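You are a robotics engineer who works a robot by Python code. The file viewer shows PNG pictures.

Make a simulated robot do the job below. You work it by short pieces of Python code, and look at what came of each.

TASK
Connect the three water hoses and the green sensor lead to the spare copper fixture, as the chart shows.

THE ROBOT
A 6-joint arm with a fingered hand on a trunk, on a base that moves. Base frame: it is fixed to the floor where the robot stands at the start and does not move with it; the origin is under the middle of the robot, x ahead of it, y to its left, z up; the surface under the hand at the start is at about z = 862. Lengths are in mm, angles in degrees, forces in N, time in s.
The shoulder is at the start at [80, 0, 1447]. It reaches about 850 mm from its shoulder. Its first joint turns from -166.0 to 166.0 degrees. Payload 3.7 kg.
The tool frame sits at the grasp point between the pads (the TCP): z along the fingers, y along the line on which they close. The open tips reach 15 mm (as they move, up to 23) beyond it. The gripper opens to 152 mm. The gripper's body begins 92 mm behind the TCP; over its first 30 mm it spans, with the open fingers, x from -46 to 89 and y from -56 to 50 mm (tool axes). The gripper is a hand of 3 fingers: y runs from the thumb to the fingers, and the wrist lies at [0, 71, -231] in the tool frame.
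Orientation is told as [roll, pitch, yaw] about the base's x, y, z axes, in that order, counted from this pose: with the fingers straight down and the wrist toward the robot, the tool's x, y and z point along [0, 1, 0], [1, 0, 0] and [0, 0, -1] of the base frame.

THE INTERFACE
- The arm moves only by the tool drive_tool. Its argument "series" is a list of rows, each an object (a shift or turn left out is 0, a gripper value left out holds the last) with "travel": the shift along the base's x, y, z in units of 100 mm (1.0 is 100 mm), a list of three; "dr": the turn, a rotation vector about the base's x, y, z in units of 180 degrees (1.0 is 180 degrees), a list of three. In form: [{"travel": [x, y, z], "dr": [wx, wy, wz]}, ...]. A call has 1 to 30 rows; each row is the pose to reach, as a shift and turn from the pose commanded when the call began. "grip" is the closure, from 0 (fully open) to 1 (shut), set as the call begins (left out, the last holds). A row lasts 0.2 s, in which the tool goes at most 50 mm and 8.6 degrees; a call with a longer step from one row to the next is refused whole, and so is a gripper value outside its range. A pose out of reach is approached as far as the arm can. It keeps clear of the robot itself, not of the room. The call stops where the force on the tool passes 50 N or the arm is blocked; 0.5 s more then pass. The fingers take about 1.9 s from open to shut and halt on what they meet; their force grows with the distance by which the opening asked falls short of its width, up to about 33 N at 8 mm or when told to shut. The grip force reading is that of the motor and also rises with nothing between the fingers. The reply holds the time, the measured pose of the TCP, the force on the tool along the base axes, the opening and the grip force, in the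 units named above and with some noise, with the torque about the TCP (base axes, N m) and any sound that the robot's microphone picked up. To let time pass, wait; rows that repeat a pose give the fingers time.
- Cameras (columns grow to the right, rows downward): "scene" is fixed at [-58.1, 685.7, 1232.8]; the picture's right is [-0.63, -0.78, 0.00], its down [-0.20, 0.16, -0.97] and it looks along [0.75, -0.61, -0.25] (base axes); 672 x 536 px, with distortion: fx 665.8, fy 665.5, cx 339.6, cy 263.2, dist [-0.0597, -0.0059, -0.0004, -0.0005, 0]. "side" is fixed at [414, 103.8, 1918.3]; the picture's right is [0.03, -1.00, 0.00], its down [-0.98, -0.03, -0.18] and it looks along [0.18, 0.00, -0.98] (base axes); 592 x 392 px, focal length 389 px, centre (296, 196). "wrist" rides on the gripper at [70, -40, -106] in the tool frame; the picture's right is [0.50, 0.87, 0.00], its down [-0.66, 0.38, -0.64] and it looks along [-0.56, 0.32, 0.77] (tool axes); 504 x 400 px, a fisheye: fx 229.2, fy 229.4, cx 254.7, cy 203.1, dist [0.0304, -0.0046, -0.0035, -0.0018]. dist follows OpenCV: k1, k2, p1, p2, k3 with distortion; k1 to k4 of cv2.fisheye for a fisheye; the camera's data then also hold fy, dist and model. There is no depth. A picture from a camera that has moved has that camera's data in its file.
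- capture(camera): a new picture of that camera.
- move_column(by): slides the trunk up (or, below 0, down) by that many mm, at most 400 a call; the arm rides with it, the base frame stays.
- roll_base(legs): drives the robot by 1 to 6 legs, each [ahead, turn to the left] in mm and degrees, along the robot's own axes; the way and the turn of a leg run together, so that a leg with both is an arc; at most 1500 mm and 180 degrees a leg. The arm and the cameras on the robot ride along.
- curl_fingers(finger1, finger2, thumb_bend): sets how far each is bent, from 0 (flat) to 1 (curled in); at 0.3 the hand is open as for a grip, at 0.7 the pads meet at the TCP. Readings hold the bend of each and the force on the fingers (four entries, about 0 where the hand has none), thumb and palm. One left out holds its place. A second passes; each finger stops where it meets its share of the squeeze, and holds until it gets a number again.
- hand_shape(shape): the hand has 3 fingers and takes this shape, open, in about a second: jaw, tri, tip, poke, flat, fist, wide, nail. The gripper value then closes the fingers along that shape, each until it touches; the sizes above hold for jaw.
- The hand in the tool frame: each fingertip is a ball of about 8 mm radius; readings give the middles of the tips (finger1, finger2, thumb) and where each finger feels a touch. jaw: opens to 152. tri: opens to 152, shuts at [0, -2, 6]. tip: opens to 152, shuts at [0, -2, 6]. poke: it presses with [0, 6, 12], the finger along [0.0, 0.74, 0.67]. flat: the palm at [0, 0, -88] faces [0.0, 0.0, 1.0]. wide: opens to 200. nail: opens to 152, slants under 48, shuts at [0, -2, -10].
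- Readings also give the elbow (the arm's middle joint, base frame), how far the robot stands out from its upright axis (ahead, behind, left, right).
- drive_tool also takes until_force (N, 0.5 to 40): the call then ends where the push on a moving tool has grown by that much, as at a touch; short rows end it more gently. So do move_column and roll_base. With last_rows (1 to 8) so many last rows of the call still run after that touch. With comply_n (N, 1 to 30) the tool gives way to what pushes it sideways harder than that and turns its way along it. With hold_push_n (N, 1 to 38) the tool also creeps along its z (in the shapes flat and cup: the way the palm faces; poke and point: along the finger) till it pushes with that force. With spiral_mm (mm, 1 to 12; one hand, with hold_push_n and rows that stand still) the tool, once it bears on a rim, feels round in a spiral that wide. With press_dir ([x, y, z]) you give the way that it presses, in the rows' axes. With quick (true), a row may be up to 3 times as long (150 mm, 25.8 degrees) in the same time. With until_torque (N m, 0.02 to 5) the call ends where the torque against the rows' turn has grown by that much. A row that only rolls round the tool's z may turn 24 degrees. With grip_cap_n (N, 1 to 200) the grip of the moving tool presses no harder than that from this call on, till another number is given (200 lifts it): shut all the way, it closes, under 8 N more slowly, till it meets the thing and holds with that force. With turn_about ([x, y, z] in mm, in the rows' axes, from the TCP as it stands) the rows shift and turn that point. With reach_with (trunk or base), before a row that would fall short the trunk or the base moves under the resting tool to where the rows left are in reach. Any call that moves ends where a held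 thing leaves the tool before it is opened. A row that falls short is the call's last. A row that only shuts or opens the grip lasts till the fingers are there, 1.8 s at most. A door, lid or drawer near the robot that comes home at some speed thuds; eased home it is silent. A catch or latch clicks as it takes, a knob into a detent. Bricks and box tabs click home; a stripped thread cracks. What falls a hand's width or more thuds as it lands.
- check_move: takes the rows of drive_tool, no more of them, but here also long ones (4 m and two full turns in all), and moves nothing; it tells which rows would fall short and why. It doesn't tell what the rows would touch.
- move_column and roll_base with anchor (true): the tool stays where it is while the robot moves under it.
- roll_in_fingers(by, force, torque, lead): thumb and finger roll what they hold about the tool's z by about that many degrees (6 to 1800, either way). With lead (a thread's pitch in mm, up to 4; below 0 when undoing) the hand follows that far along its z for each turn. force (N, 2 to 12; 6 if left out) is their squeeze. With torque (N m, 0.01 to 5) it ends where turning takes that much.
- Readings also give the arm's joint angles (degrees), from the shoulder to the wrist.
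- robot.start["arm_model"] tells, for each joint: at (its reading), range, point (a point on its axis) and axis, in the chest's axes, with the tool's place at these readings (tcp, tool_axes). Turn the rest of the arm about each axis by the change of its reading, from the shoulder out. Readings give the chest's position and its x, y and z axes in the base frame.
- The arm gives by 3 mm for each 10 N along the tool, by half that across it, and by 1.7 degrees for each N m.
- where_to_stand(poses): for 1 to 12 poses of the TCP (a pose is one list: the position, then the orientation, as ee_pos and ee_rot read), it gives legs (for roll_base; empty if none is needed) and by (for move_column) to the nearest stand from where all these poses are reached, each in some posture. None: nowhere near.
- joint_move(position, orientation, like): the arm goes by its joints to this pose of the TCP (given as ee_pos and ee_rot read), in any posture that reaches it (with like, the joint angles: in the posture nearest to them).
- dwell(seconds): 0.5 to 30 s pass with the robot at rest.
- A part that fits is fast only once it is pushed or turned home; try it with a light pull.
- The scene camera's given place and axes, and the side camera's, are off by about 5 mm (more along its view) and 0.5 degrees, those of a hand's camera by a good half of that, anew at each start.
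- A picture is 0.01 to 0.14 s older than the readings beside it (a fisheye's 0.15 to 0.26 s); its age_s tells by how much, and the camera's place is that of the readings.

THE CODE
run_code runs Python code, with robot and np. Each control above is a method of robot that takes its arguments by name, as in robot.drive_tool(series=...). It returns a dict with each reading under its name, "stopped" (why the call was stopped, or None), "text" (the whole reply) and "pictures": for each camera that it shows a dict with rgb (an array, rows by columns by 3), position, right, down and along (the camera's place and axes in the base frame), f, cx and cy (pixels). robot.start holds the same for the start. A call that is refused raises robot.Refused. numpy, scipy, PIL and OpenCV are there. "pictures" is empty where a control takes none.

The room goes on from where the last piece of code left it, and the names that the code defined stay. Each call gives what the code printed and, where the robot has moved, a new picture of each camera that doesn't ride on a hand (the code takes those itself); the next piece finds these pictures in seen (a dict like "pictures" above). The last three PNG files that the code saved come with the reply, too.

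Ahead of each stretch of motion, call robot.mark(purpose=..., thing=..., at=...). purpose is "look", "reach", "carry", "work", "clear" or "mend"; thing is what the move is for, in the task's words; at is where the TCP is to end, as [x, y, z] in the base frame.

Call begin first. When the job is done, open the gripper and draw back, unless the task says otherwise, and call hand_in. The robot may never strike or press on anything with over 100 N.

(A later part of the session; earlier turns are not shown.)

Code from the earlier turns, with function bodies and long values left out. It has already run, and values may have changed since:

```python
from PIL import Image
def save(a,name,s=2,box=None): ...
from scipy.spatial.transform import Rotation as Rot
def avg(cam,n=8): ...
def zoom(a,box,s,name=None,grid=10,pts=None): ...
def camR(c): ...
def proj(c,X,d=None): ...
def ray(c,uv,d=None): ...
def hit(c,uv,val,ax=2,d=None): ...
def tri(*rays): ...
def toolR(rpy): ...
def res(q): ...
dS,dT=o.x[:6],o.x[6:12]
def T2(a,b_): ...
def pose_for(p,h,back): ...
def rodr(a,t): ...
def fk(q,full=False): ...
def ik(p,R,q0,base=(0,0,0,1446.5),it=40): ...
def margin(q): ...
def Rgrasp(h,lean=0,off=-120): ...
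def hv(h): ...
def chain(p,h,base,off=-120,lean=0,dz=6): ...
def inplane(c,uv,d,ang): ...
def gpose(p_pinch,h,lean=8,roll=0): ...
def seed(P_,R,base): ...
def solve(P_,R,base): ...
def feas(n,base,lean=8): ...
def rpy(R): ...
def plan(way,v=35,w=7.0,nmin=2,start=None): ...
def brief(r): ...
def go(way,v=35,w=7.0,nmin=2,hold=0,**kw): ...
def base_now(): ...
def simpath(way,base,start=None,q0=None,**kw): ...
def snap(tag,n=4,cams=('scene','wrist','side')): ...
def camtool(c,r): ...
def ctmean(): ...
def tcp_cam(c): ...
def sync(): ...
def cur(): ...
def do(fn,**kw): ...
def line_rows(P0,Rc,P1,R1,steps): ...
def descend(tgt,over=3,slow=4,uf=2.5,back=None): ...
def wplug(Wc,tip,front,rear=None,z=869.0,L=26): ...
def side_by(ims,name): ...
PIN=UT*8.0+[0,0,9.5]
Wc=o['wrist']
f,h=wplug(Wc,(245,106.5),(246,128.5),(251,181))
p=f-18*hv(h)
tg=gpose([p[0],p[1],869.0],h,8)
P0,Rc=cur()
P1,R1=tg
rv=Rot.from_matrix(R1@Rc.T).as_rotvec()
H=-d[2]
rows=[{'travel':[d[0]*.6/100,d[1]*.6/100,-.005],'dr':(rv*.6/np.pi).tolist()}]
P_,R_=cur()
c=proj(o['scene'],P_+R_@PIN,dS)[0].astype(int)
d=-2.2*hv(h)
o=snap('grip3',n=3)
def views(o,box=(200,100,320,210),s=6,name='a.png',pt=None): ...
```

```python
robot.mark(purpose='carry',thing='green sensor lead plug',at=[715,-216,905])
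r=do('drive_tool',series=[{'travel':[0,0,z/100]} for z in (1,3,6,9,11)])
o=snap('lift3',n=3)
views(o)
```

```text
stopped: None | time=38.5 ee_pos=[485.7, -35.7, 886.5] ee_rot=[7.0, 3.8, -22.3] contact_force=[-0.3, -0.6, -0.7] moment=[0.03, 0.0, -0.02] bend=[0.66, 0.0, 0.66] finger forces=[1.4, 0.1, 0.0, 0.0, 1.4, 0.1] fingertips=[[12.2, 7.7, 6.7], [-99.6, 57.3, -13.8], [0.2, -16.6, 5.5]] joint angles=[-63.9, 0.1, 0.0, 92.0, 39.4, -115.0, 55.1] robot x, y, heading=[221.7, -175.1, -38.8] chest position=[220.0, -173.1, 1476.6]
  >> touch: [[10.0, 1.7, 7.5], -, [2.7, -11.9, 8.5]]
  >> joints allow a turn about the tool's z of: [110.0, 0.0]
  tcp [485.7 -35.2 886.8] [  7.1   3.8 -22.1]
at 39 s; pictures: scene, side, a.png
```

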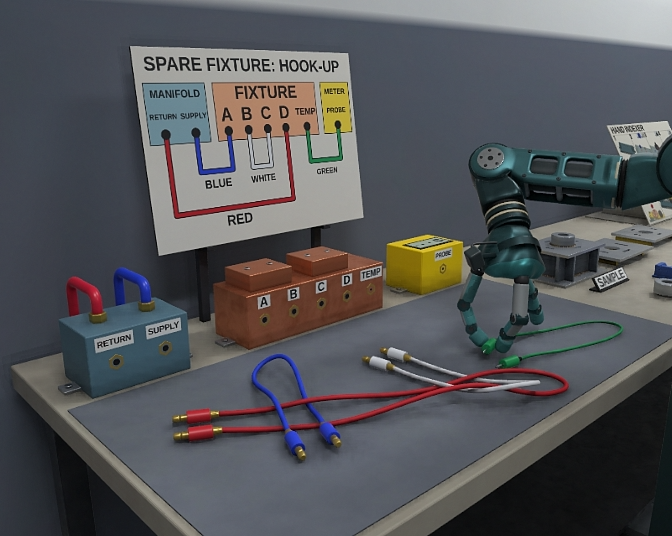

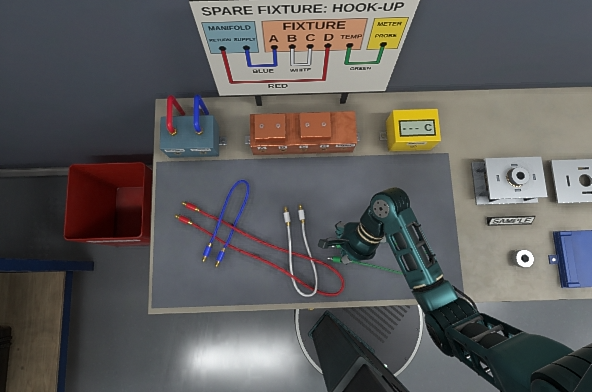

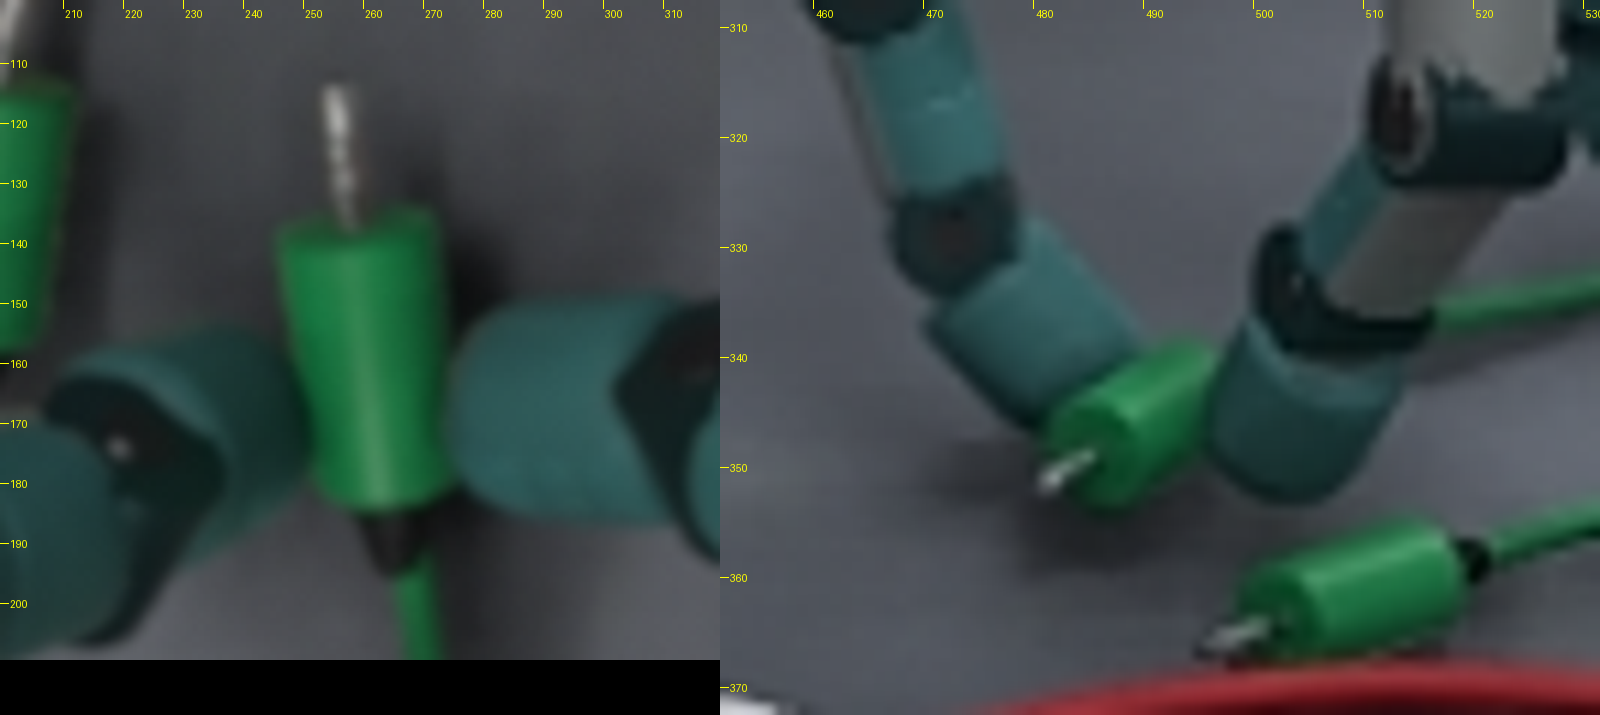

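```python
ims=[]
for i in range(3):
    ims.append(zoom(robot.capture(camera='wrist')['pictures']['wrist']['rgb'],(220,100,300,210),5,grid=10))
r=do('dwell',seconds=1.0)
ims.append(zoom(robot.capture(camera='wrist')['pictures']['wrist']['rgb'],(220,100,300,210),5,grid=10))
side_by(ims,'b.png')
o=snap('lift3b',n=3)
views(o)
```

```text
stopped: None | time=39.9 ee_pos=[485.6, -35.8, 886.4] ee_rot=[7.1, 3.8, -22.3] contact_force=[0.7, 0.2, -0.7] mean force=[-0.08, -0.33, -0.25] moment=[0.0, -0.01, 0.01] bend=[0.64, 0.0, 0.68] finger forces=[1.3, 0.1, 0.1, 0.0, 1.2, 0.0] fingertips=[[16.3, 9.7, 4.9], [-99.6, 57.3, -13.8], [0.3, -13.0, 5.7]] joint angles=[-63.9, 0.1, 0.0, 92.0, 39.4, -115.0, 55.1] robot x, y, heading=[221.7, -175.1, -38.8] chest position=[220.0, -173.1, 1476.6]
  >> touch: [[11.9, 4.6, 6.7], -, [3.8, -7.2, 7.8]]
  tcp [485.7 -35.4 886.7] [  7.1   3.8 -22.1]
at 40 s; pictures: scene, side, b.png, a.png
```

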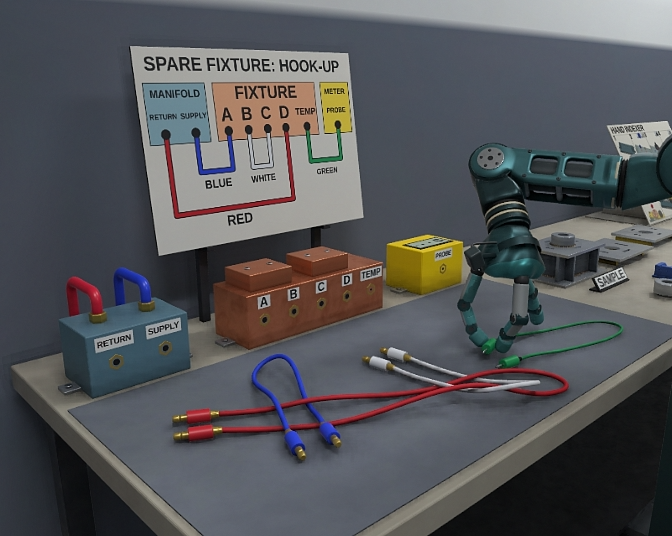

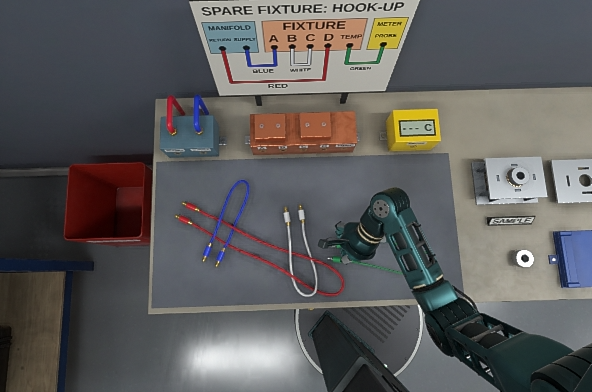

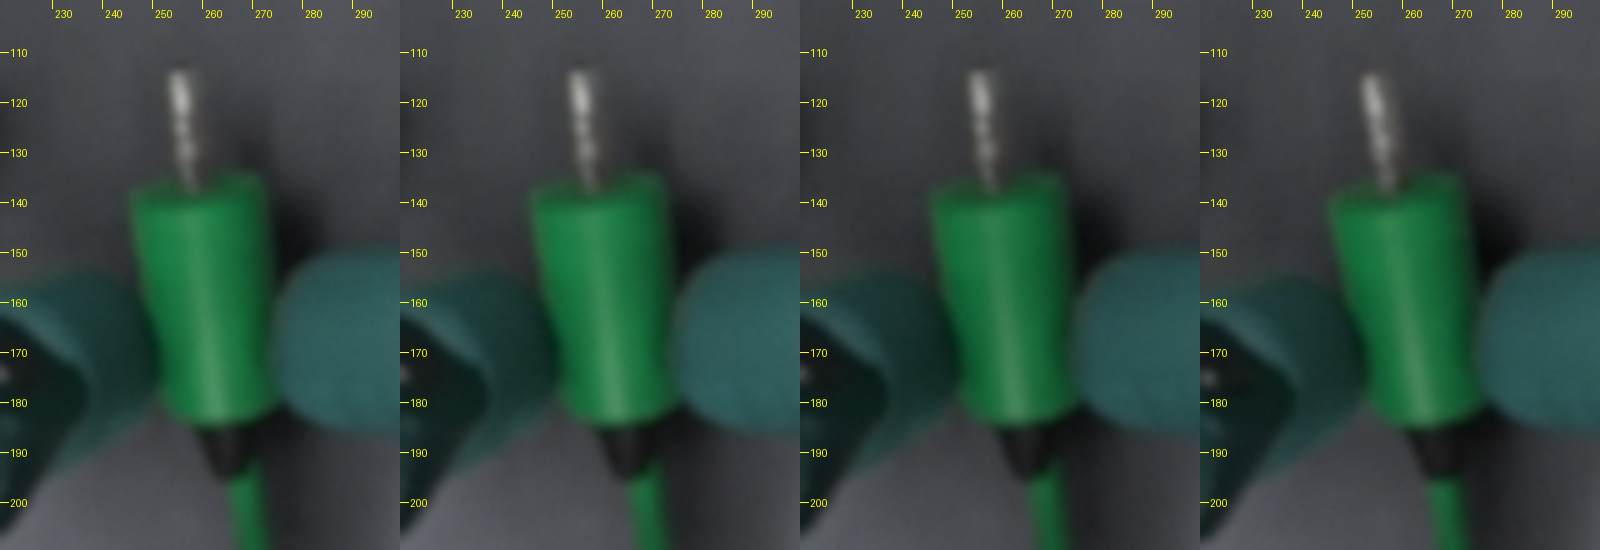

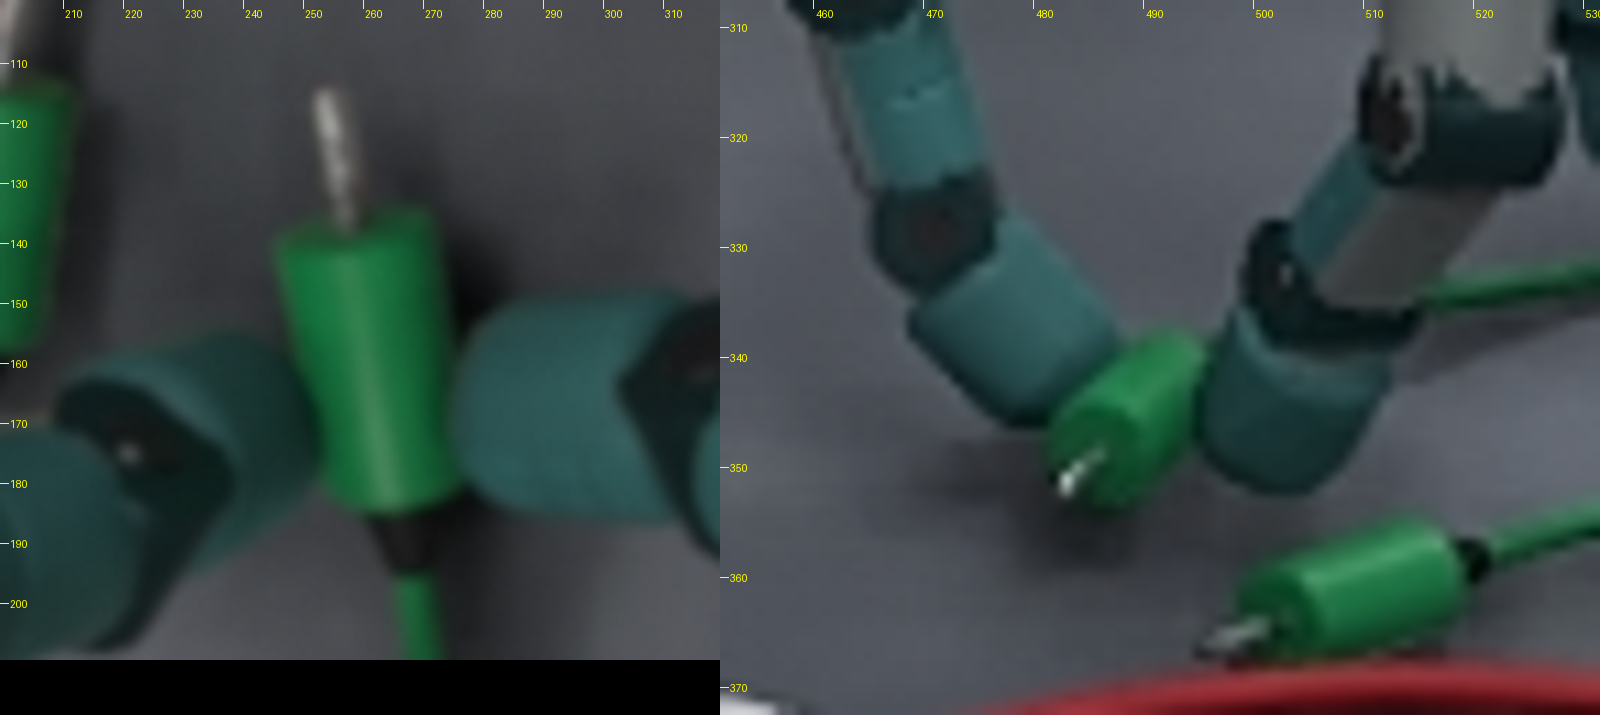

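```python
r=do('dwell',seconds=2.0)
print(r['grasp_force'],r['gripper_width'])
o=snap('lift3c',n=3)
views(o)
```

```text
stopped: None | time=41.9 ee_pos=[485.7, -35.8, 886.4] ee_rot=[7.1, 3.8, -22.3] contact_force=[-0.1, 0.5, 0.0] mean force=[0.15, -0.07, -0.15] moment=[0.0, 0.03, 0.01] bend=[0.64, 0.0, 0.68] finger forces=[1.3, 0.0, 0.0, 0.0, 1.1, 0.0] fingertips=[[16.3, 9.7, 4.9], [-99.6, 57.3, -13.8], [0.3, -13.0, 5.7]] joint angles=[-63.9, 0.1, 0.0, 92.0, 39.4, -115.0, 55.1] robot x, y, heading=[221.7, -175.1, -38.8] chest position=[220.0, -173.1, 1476.6]
  >> touch: [[12.1, 5.5, 6.4], -, [4.6, -7.2, 7.1]]
  tcp [485.7 -35.4 886.7] [  7.1   3.8 -22.1]
1.5 13.3
at 42 s; pictures: scene, side, a.png
```

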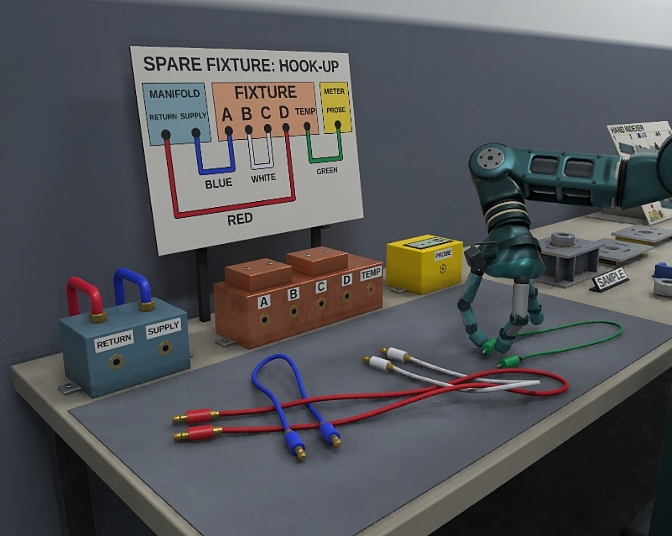

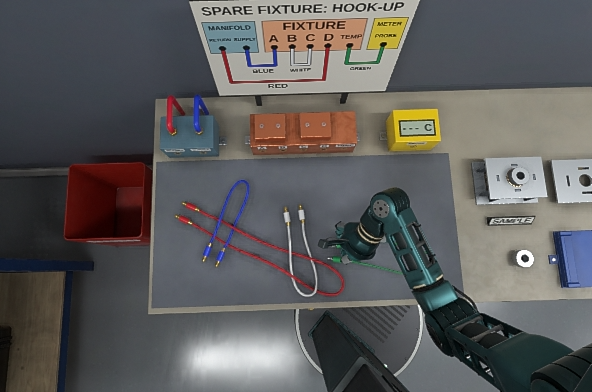

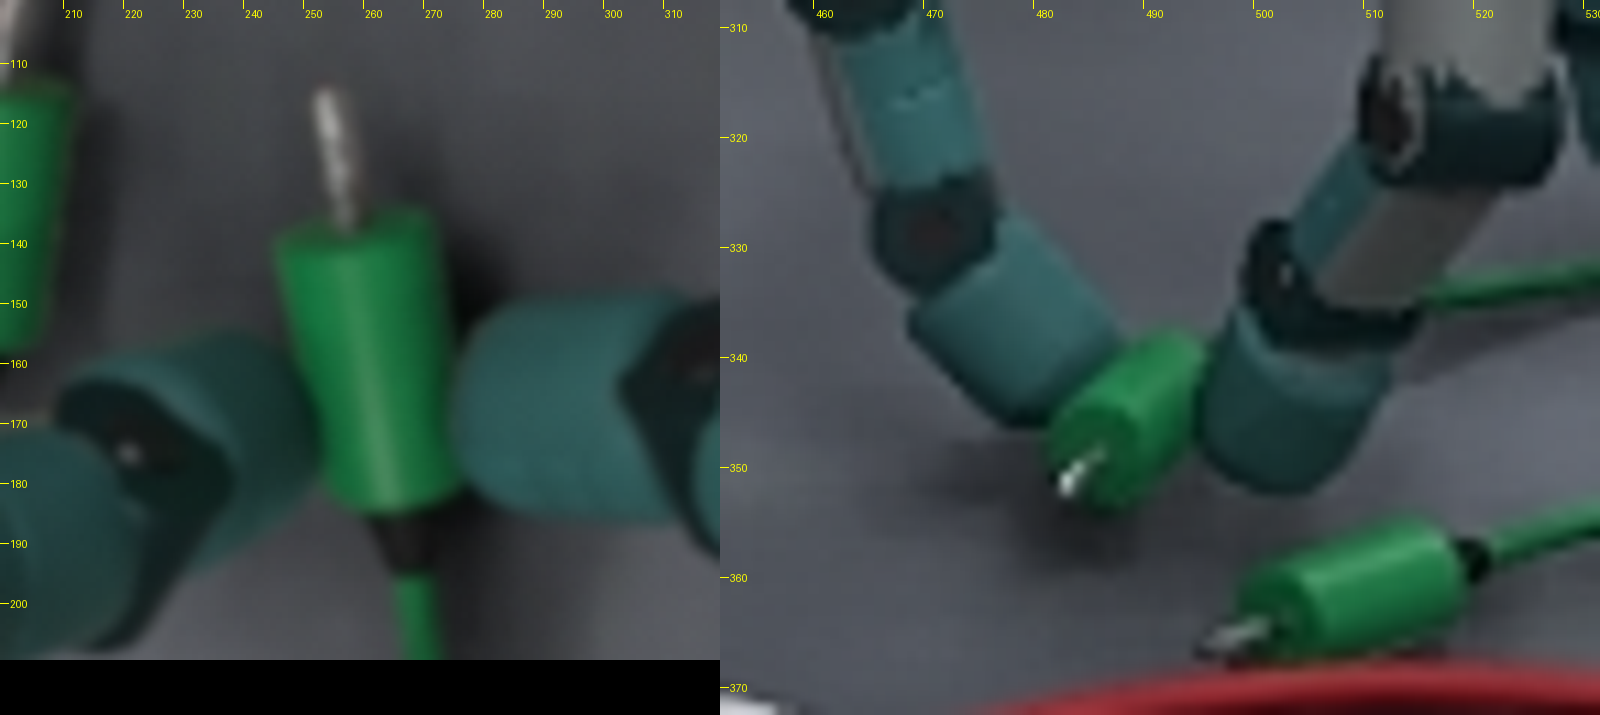

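```python
r=do('curl_fingers',finger1=0.675,thumb_bend=0.675)
print(r['grasp_force'],r['gripper_width'])
o=snap('firm',n=3)
views(o)
```

```text
stopped: None | time=43.1 ee_pos=[485.6, -35.8, 886.4] ee_rot=[7.0, 3.8, -22.3] contact_force=[0.4, -0.4, -0.1] mean force=[-0.09, 0.0, -0.34] moment=[-0.03, 0.02, 0.0] bend=[0.64, 0.0, 0.69] finger forces=[0.0, 0.0, 0.0, 0.1, 0.0, 0.0] fingertips=[[16.8, 10.0, 6.9], [-99.6, 57.3, -13.8], [-0.3, -11.6, 6.3]] joint angles=[-63.9, 0.1, 0.0, 92.0, 39.4, -115.0, 55.1] robot x, y, heading=[221.7, -175.1, -38.8] chest position=[220.0, -173.1, 1476.6]
  tcp [485.7 -35.4 886.7] [  7.1   3.8 -22.1]
0.0 11.4
at 43 s; pictures: scene, side, a.png
```

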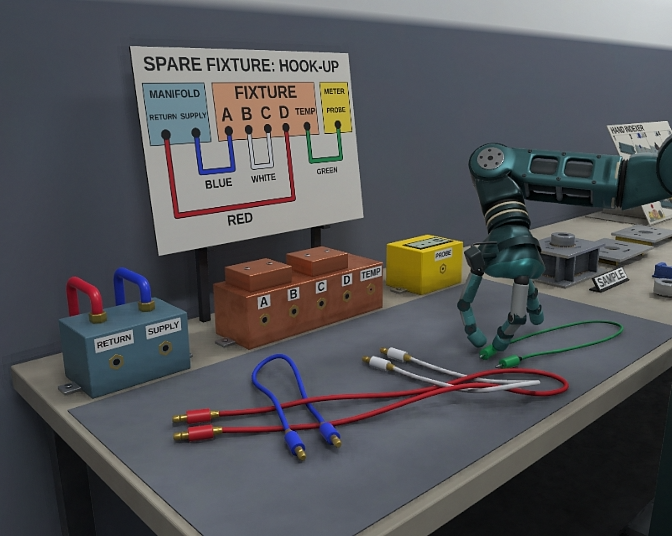

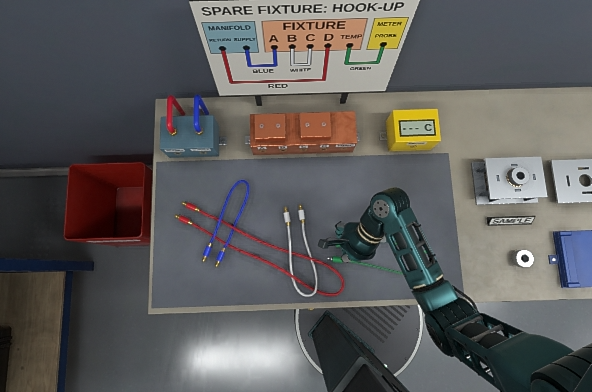

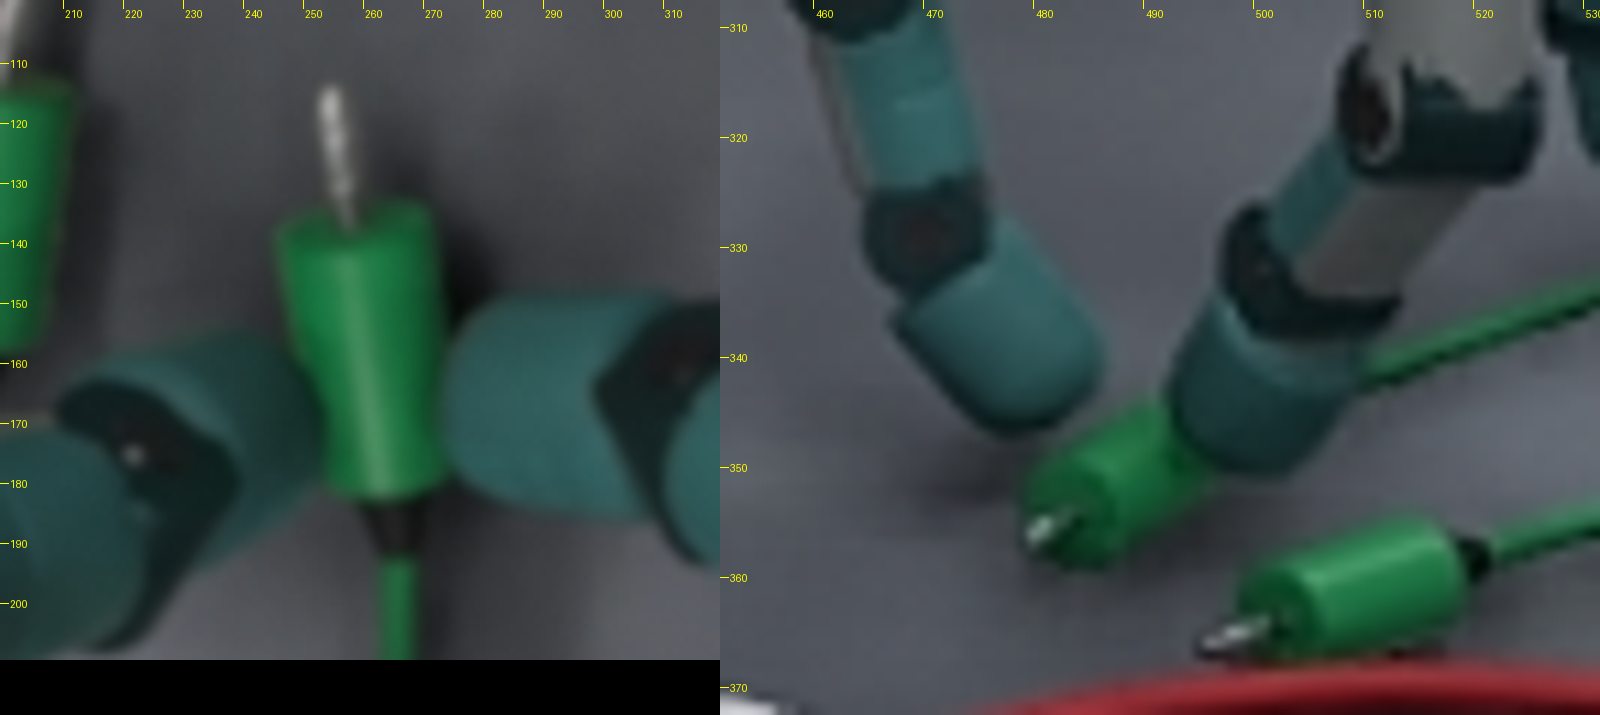

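```python
r=do('dwell',seconds=0.5)
print(r['grasp_force'],r['gripper_width'])
o=snap('firm2',n=3)
views(o)
```

```text
stopped: None | time=43.7 ee_pos=[485.7, -35.7, 886.5] ee_rot=[7.1, 3.8, -22.3] contact_force=[0.6, 0.4, 0.3] mean force=[-0.09, 0.31, 0.17] moment=[0.03, 0.0, -0.02] bend=[0.67, 0.0, 0.67] finger forces=[0.0, 0.0, 0.0, 0.0, 0.1, 0.0] fingertips=[[12.5, 7.4, 6.0], [-99.6, 57.3, -13.8], [0.6, -14.7, 6.3]] joint angles=[-63.9, 0.1, 0.0, 92.0, 39.4, -115.0, 55.1] robot x, y, heading=[221.7, -175.1, -38.8] chest position=[220.0, -173.1, 1476.6]
  tcp [485.8 -35.3 886.7] [  7.1   3.8 -22.2]
0.0 9.3
at 44 s; pictures: scene, side, a.png
```

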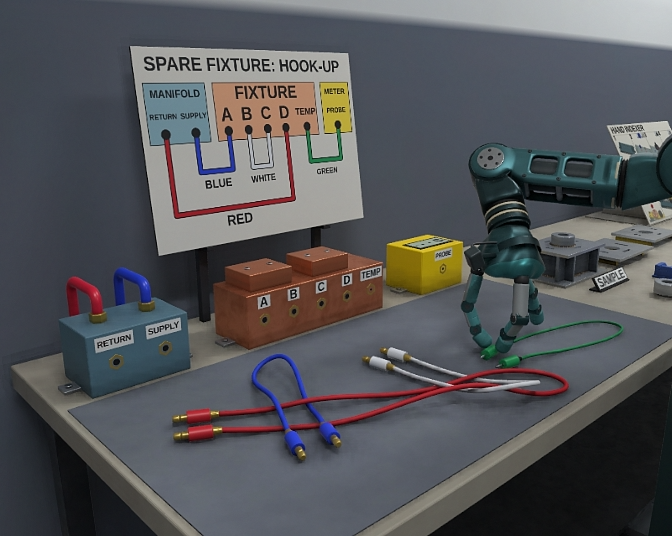

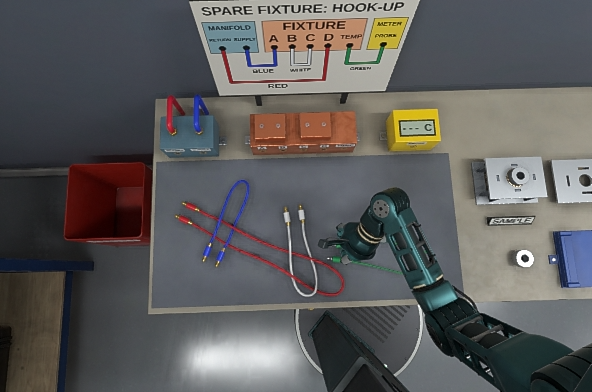

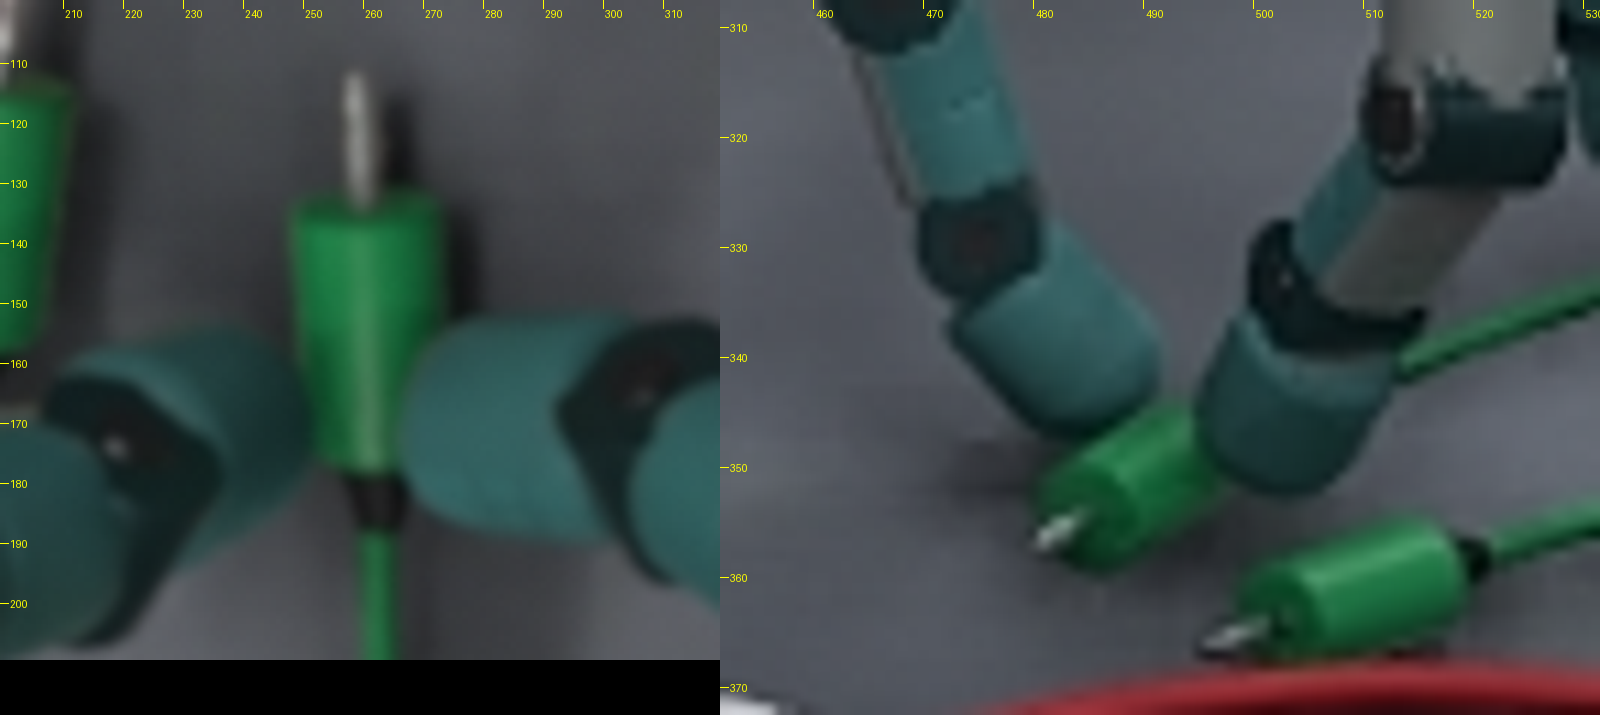

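```python
robot.mark(purpose='mend',thing='green sensor lead plug',at=[480,-35,877])
r=do('curl_fingers',finger1=0.60,thumb_bend=0.665)
o=snap('open4',n=3)
views(o,s=7)
```

```text
stopped: None | time=44.8 ee_pos=[485.6, -35.8, 886.5] ee_rot=[7.1, 3.8, -22.3] contact_force=[0.2, -0.2, -0.3] mean force=[-0.25, 0.23, -0.27] moment=[-0.01, 0.01, -0.04] bend=[0.6, 0.0, 0.66] finger forces=[0.0, 0.0, 0.0, 0.0, 0.1, 0.1] fingertips=[[23.9, 14.0, 6.6], [-99.6, 57.3, -13.8], [0.0, -15.9, 6.4]] joint angles=[-63.9, 0.1, 0.0, 92.0, 39.4, -115.0, 55.1] robot x, y, heading=[221.7, -175.1, -38.8] chest position=[220.0, -173.1, 1476.6]
  tcp [485.7 -35.4 886.7] [  7.1   3.8 -22.2]
at 45 s; pictures: scene, side, a.png
```

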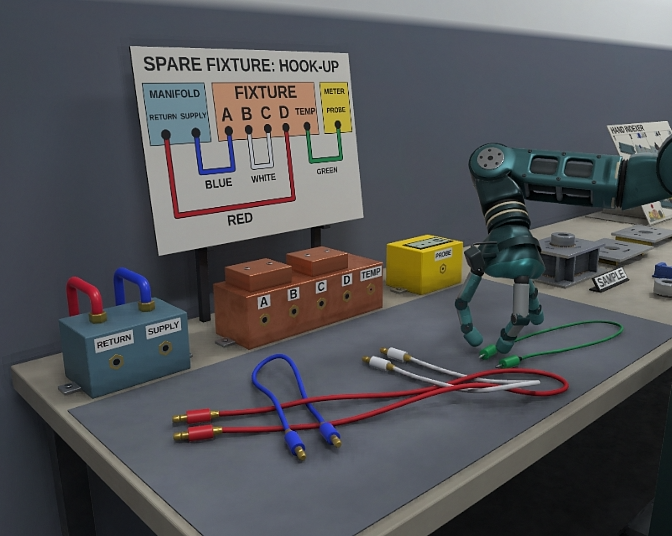

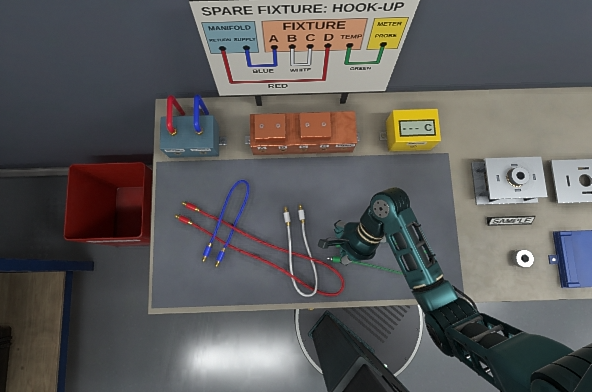

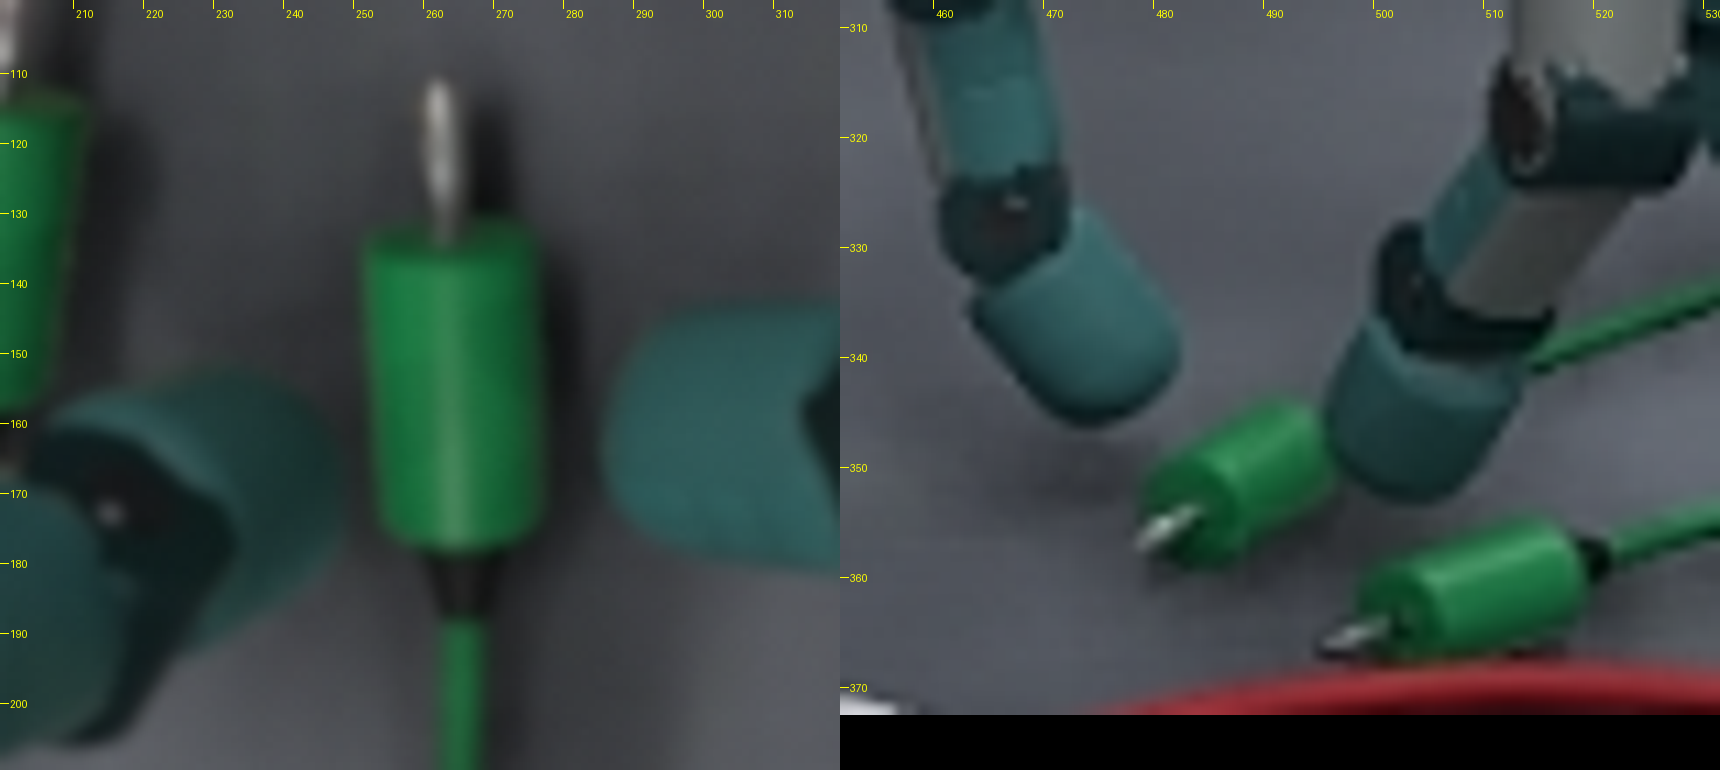

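```python
h=99
rv=hv(h)*np.radians(-1.0)+np.array([0,0,np.radians(1.5)])
d=hv(h)*0.8+hv(h-90)*0.3
rows=[{'travel':[d[0]/100,d[1]/100,-z/100],'dr':(rv/np.pi).tolist()} for z in [2.5,5,7,8,8.7,9.4,10.1,10.8,11.5,12.2,12.9,13.6]]
rows.append({'travel':[d[0]/100,d[1]/100,-(13.6-.3)/100],'dr':(rv/np.pi).tolist()})
r=do('drive_tool',series=rows,until_force=2.0,last_rows=1)
o=snap('pre4',n=3);views(o,name='a.png')
r=do('curl_fingers',finger1=0.68)
print(r['grasp_force'],r['gripper_width'])
o=snap('grip4',n=3);views(o,name='b.png')
```

```text
stopped: None | time=48.2 ee_pos=[483.8, -36.0, 877.4] ee_rot=[7.4, 3.2, -20.7] contact_force=[-0.7, -0.8, 0.1] moment=[-0.01, 0.01, 0.0] bend=[0.6, 0.0, 0.66] finger forces=[0.0, 0.0, 0.1, 0.1, 0.5, 0.0] fingertips=[[23.9, 14.0, 6.6], [-99.6, 57.3, -13.8], [0.0, -15.9, 6.4]] joint angles=[-64.4, 0.2, 0.0, 89.9, 38.1, -113.6, 52.5] robot x, y, heading=[221.7, -175.1, -38.8] chest position=[219.9, -173.2, 1476.6]
  >> touch: [-, -, [-5.2, -18.0, 16.3]]
  >> joints allow a turn about the tool's z of: [110.0, 0.0]
  >> a touch in row 12; it went on from row 13
  tcp [483.8 -36.  876.9] [  7.4   3.3 -20.8]
stopped: None | time=49.5 ee_pos=[484.3, -36.5, 878.6] ee_rot=[7.5, 3.3, -20.7] contact_force=[-0.7, 0.0, 3.0] mean force=[0.67, 0.63, 2.16] moment=[0.05, 0.0, 0.03] bend=[0.69, 0.0, 0.66] finger forces=[6.7, 0.1, 0.0, 0.0, 8.2, 0.1] fingertips=[[9.4, 5.2, 5.8], [-99.6, 57.3, -13.8], [-0.9, -19.2, 6.5]] joint angles=[-64.3, 0.1, 0.0, 90.3, 38.2, -113.9, 52.5] robot x, y, heading=[221.7, -175.1, -38.8] chest position=[219.7, -173.0, 1476.6]
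  >> touch: [[8.3, 0.0, 9.2], -, [0.7, -12.5, 9.5]]
  tcp [482.2 -35.8 878.3] [  7.4   3.2 -20.8]
7.4 10.8
at 50 s; pictures: scene, side, a.png, b.png
```

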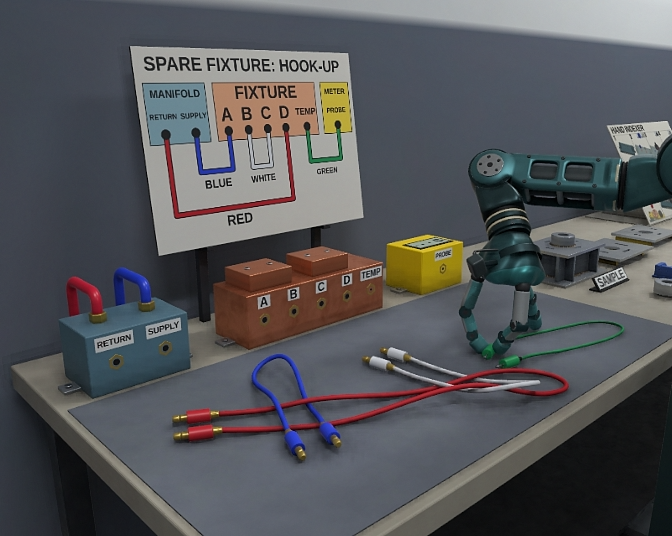

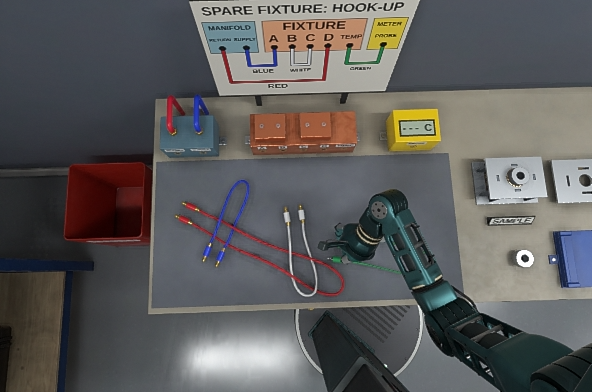

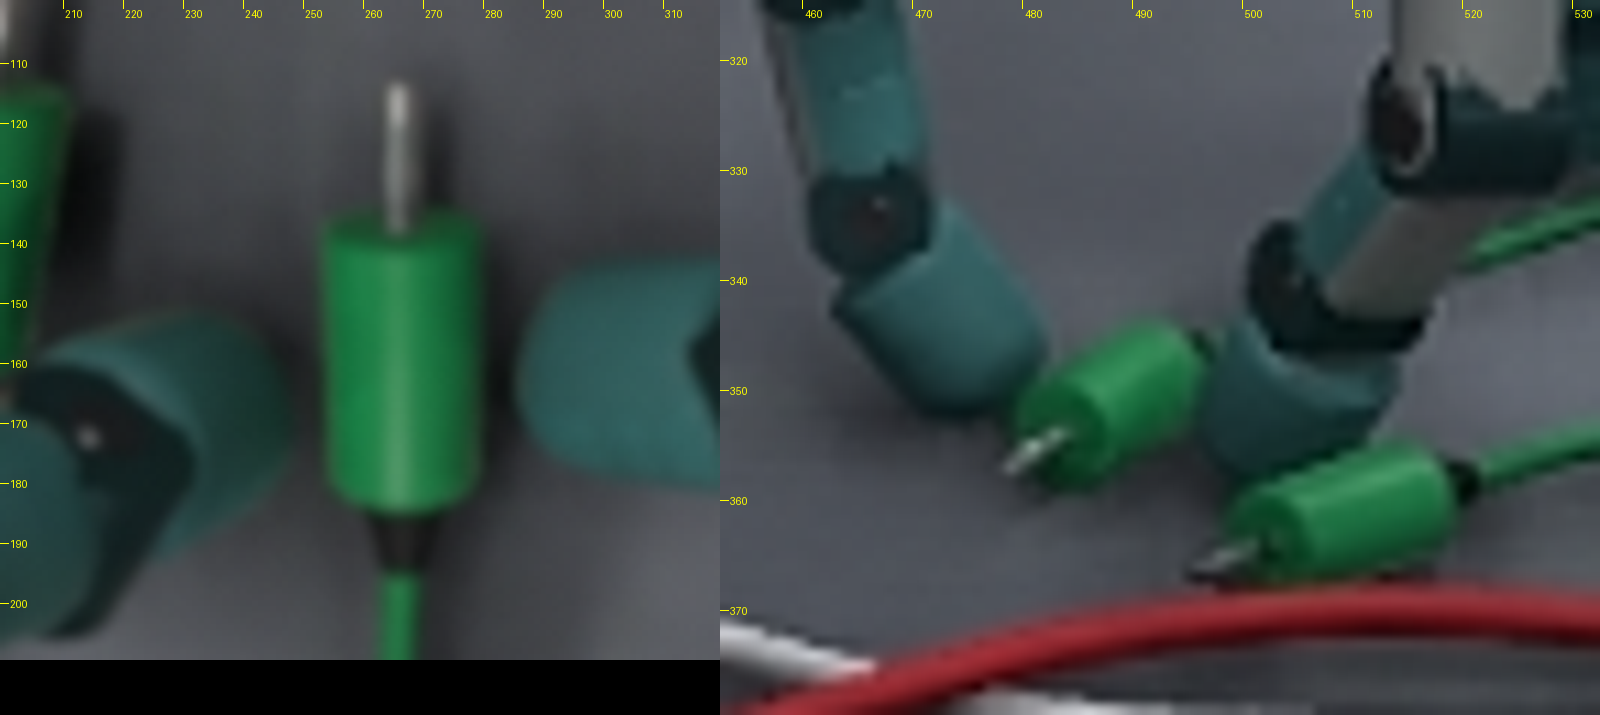

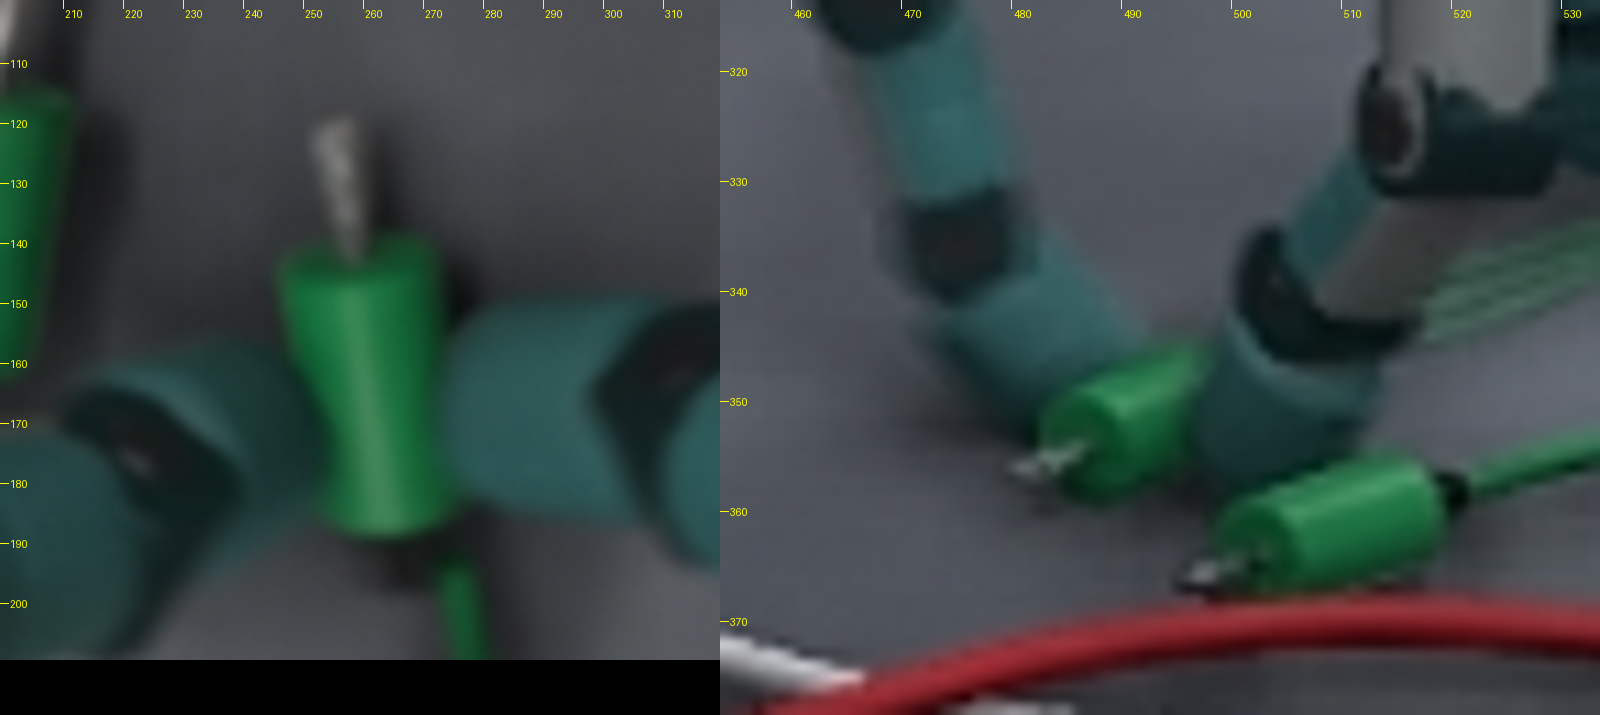

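```python
ims=[];ts=[]
for i in range(12):
    c=robot.capture(camera='wrist'); ts.append((c.get('time'),c['pictures']['wrist']['age_s']))
    ims.append(zoom(c['pictures']['wrist']['rgb'],(230,110,290,205),4,grid=10))
print(ts, c.keys())
a=Image.new('RGB',(240*6,380*2))
for i,m in enumerate(ims): a.paste(m,((i%6)*240,(i//6)*380))
a.save('a.png')
```

```text
[(None, 0.164), (None, 0.164), (None, 0.164), (None, 0.164), (None, 0.164), (None, 0.164), (None, 0.164), (None, 0.164), (None, 0.164), (None, 0.164), (None, 0.164), (None, 0.164)] dict_keys(['stopped', 'text', 'taken', 'pictures'])
at 50 s; pictures: a.png
```

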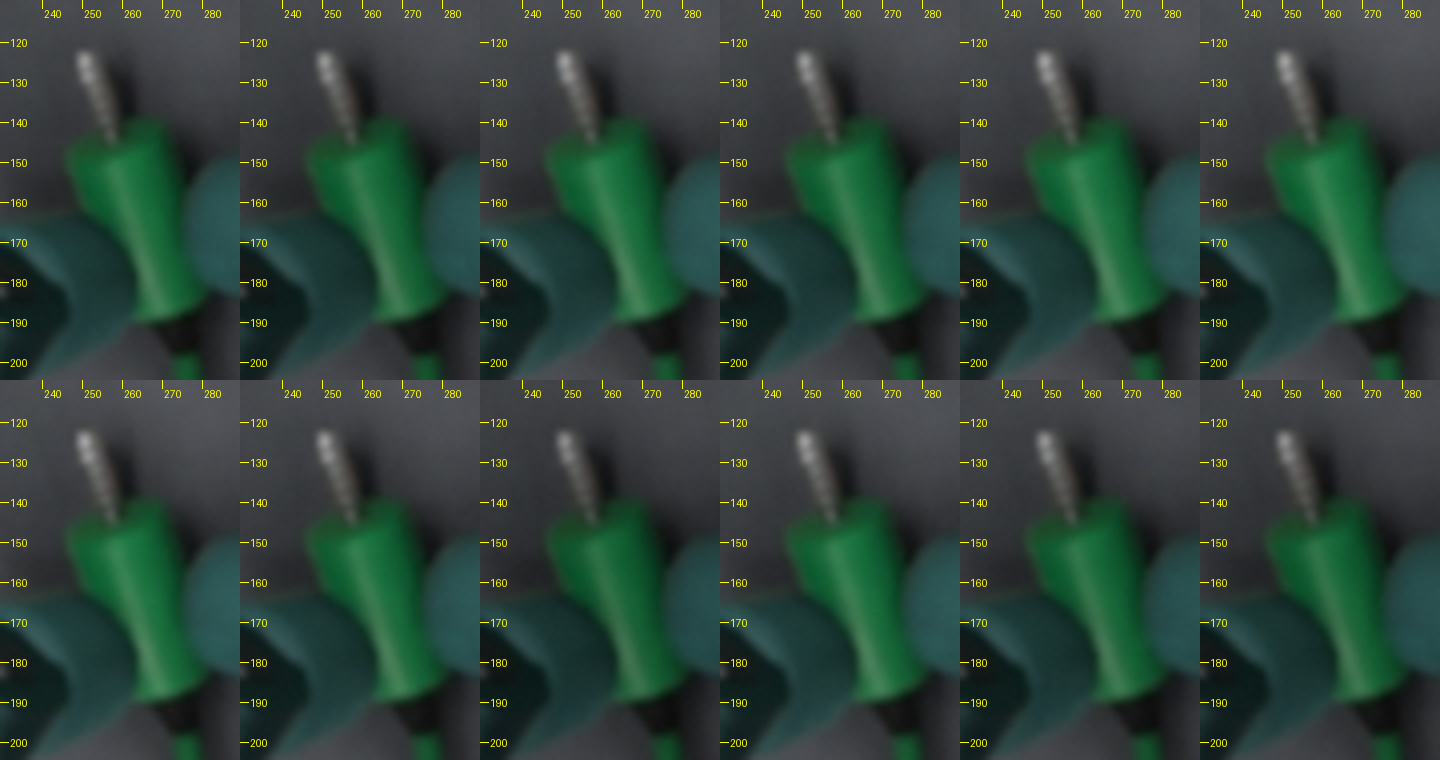

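```python
r=do('dwell',seconds=0.5)
print(r['text'])
o=snap('grip4b',n=3);views(o,name='b.png')
```

```text
stopped: None | time=50.5 ee_pos=[484.6, -35.6, 877.3] ee_rot=[7.5, 3.2, -20.7] contact_force=[-1.1, 0.1, 0.3] mean force=[0.34, -0.12, -0.51] moment=[-0.02, -0.03, -0.01] bend=[0.65, 0.0, 0.69] finger forces=[4.4, 0.0, 0.0, 0.1, 4.9, 0.1] fingertips=[[16.2, 9.4, 6.6], [-99.6, 57.3, -13.8], [0.3, -5.2, 2.3]] joint angles=[-64.4, 0.2, 0.0, 90.1, 38.1, -113.7, 52.5] robot x, y, heading=[221.7, -175.1, -38.8] chest position=[220.0, -173.1, 1476.6]
  >> touch: [[13.9, 6.4, 6.5], -, [4.2, -2.7, 9.1]]
  tcp [483.  -36.3 878. ] [  7.4   3.3 -20.8]
time: 50.5
ee_pos: [484.6, -35.6, 877.3]
ee_rot: [7.5, 3.2, -20.7]
contact_force: [-1.1, 0.1, 0.3]
mean force: [0.34, -0.12, -0.51]
moment: [-0.02, -0.03, -0.01]
gripper_width: 7.0
grasp_force: 4.5
shape: fingers
bend: [0.65, 0.0, 0.69]
finger forces: [4.4, 0.0, 0.0, 0.1, 4.9, 0.1]
fingertips: [[16.2, 9.4, 6.6], [-99.6, 57.3, -13.8], [0.3, -5.2, 2.3]]
touch: [[13.9, 6.4, 6.5], -, [4.2, -2.7, 9.1]]
joint angles: [-64.4, 0.2, 0.0, 90.1, 38.1, -113.7, 52.5]
elbow: [316.1, -207.2, 1136.6]
trunk travel left (down, up): [-837.0, 3.0]
robot x, y, heading: [221.7, -175.1, -38.8]
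stands out: [268.0, 268.0, 337.0, 304.0]
chest position: [220.0, -173.1, 1476.6]
chest axes: [[0.7826, -0.6225, 0.0], [0.6225, 0.7826, -0.0001], [0.0001, 0.0, 1.0]]
at 51 s; pictures: scene, side, b.png
```

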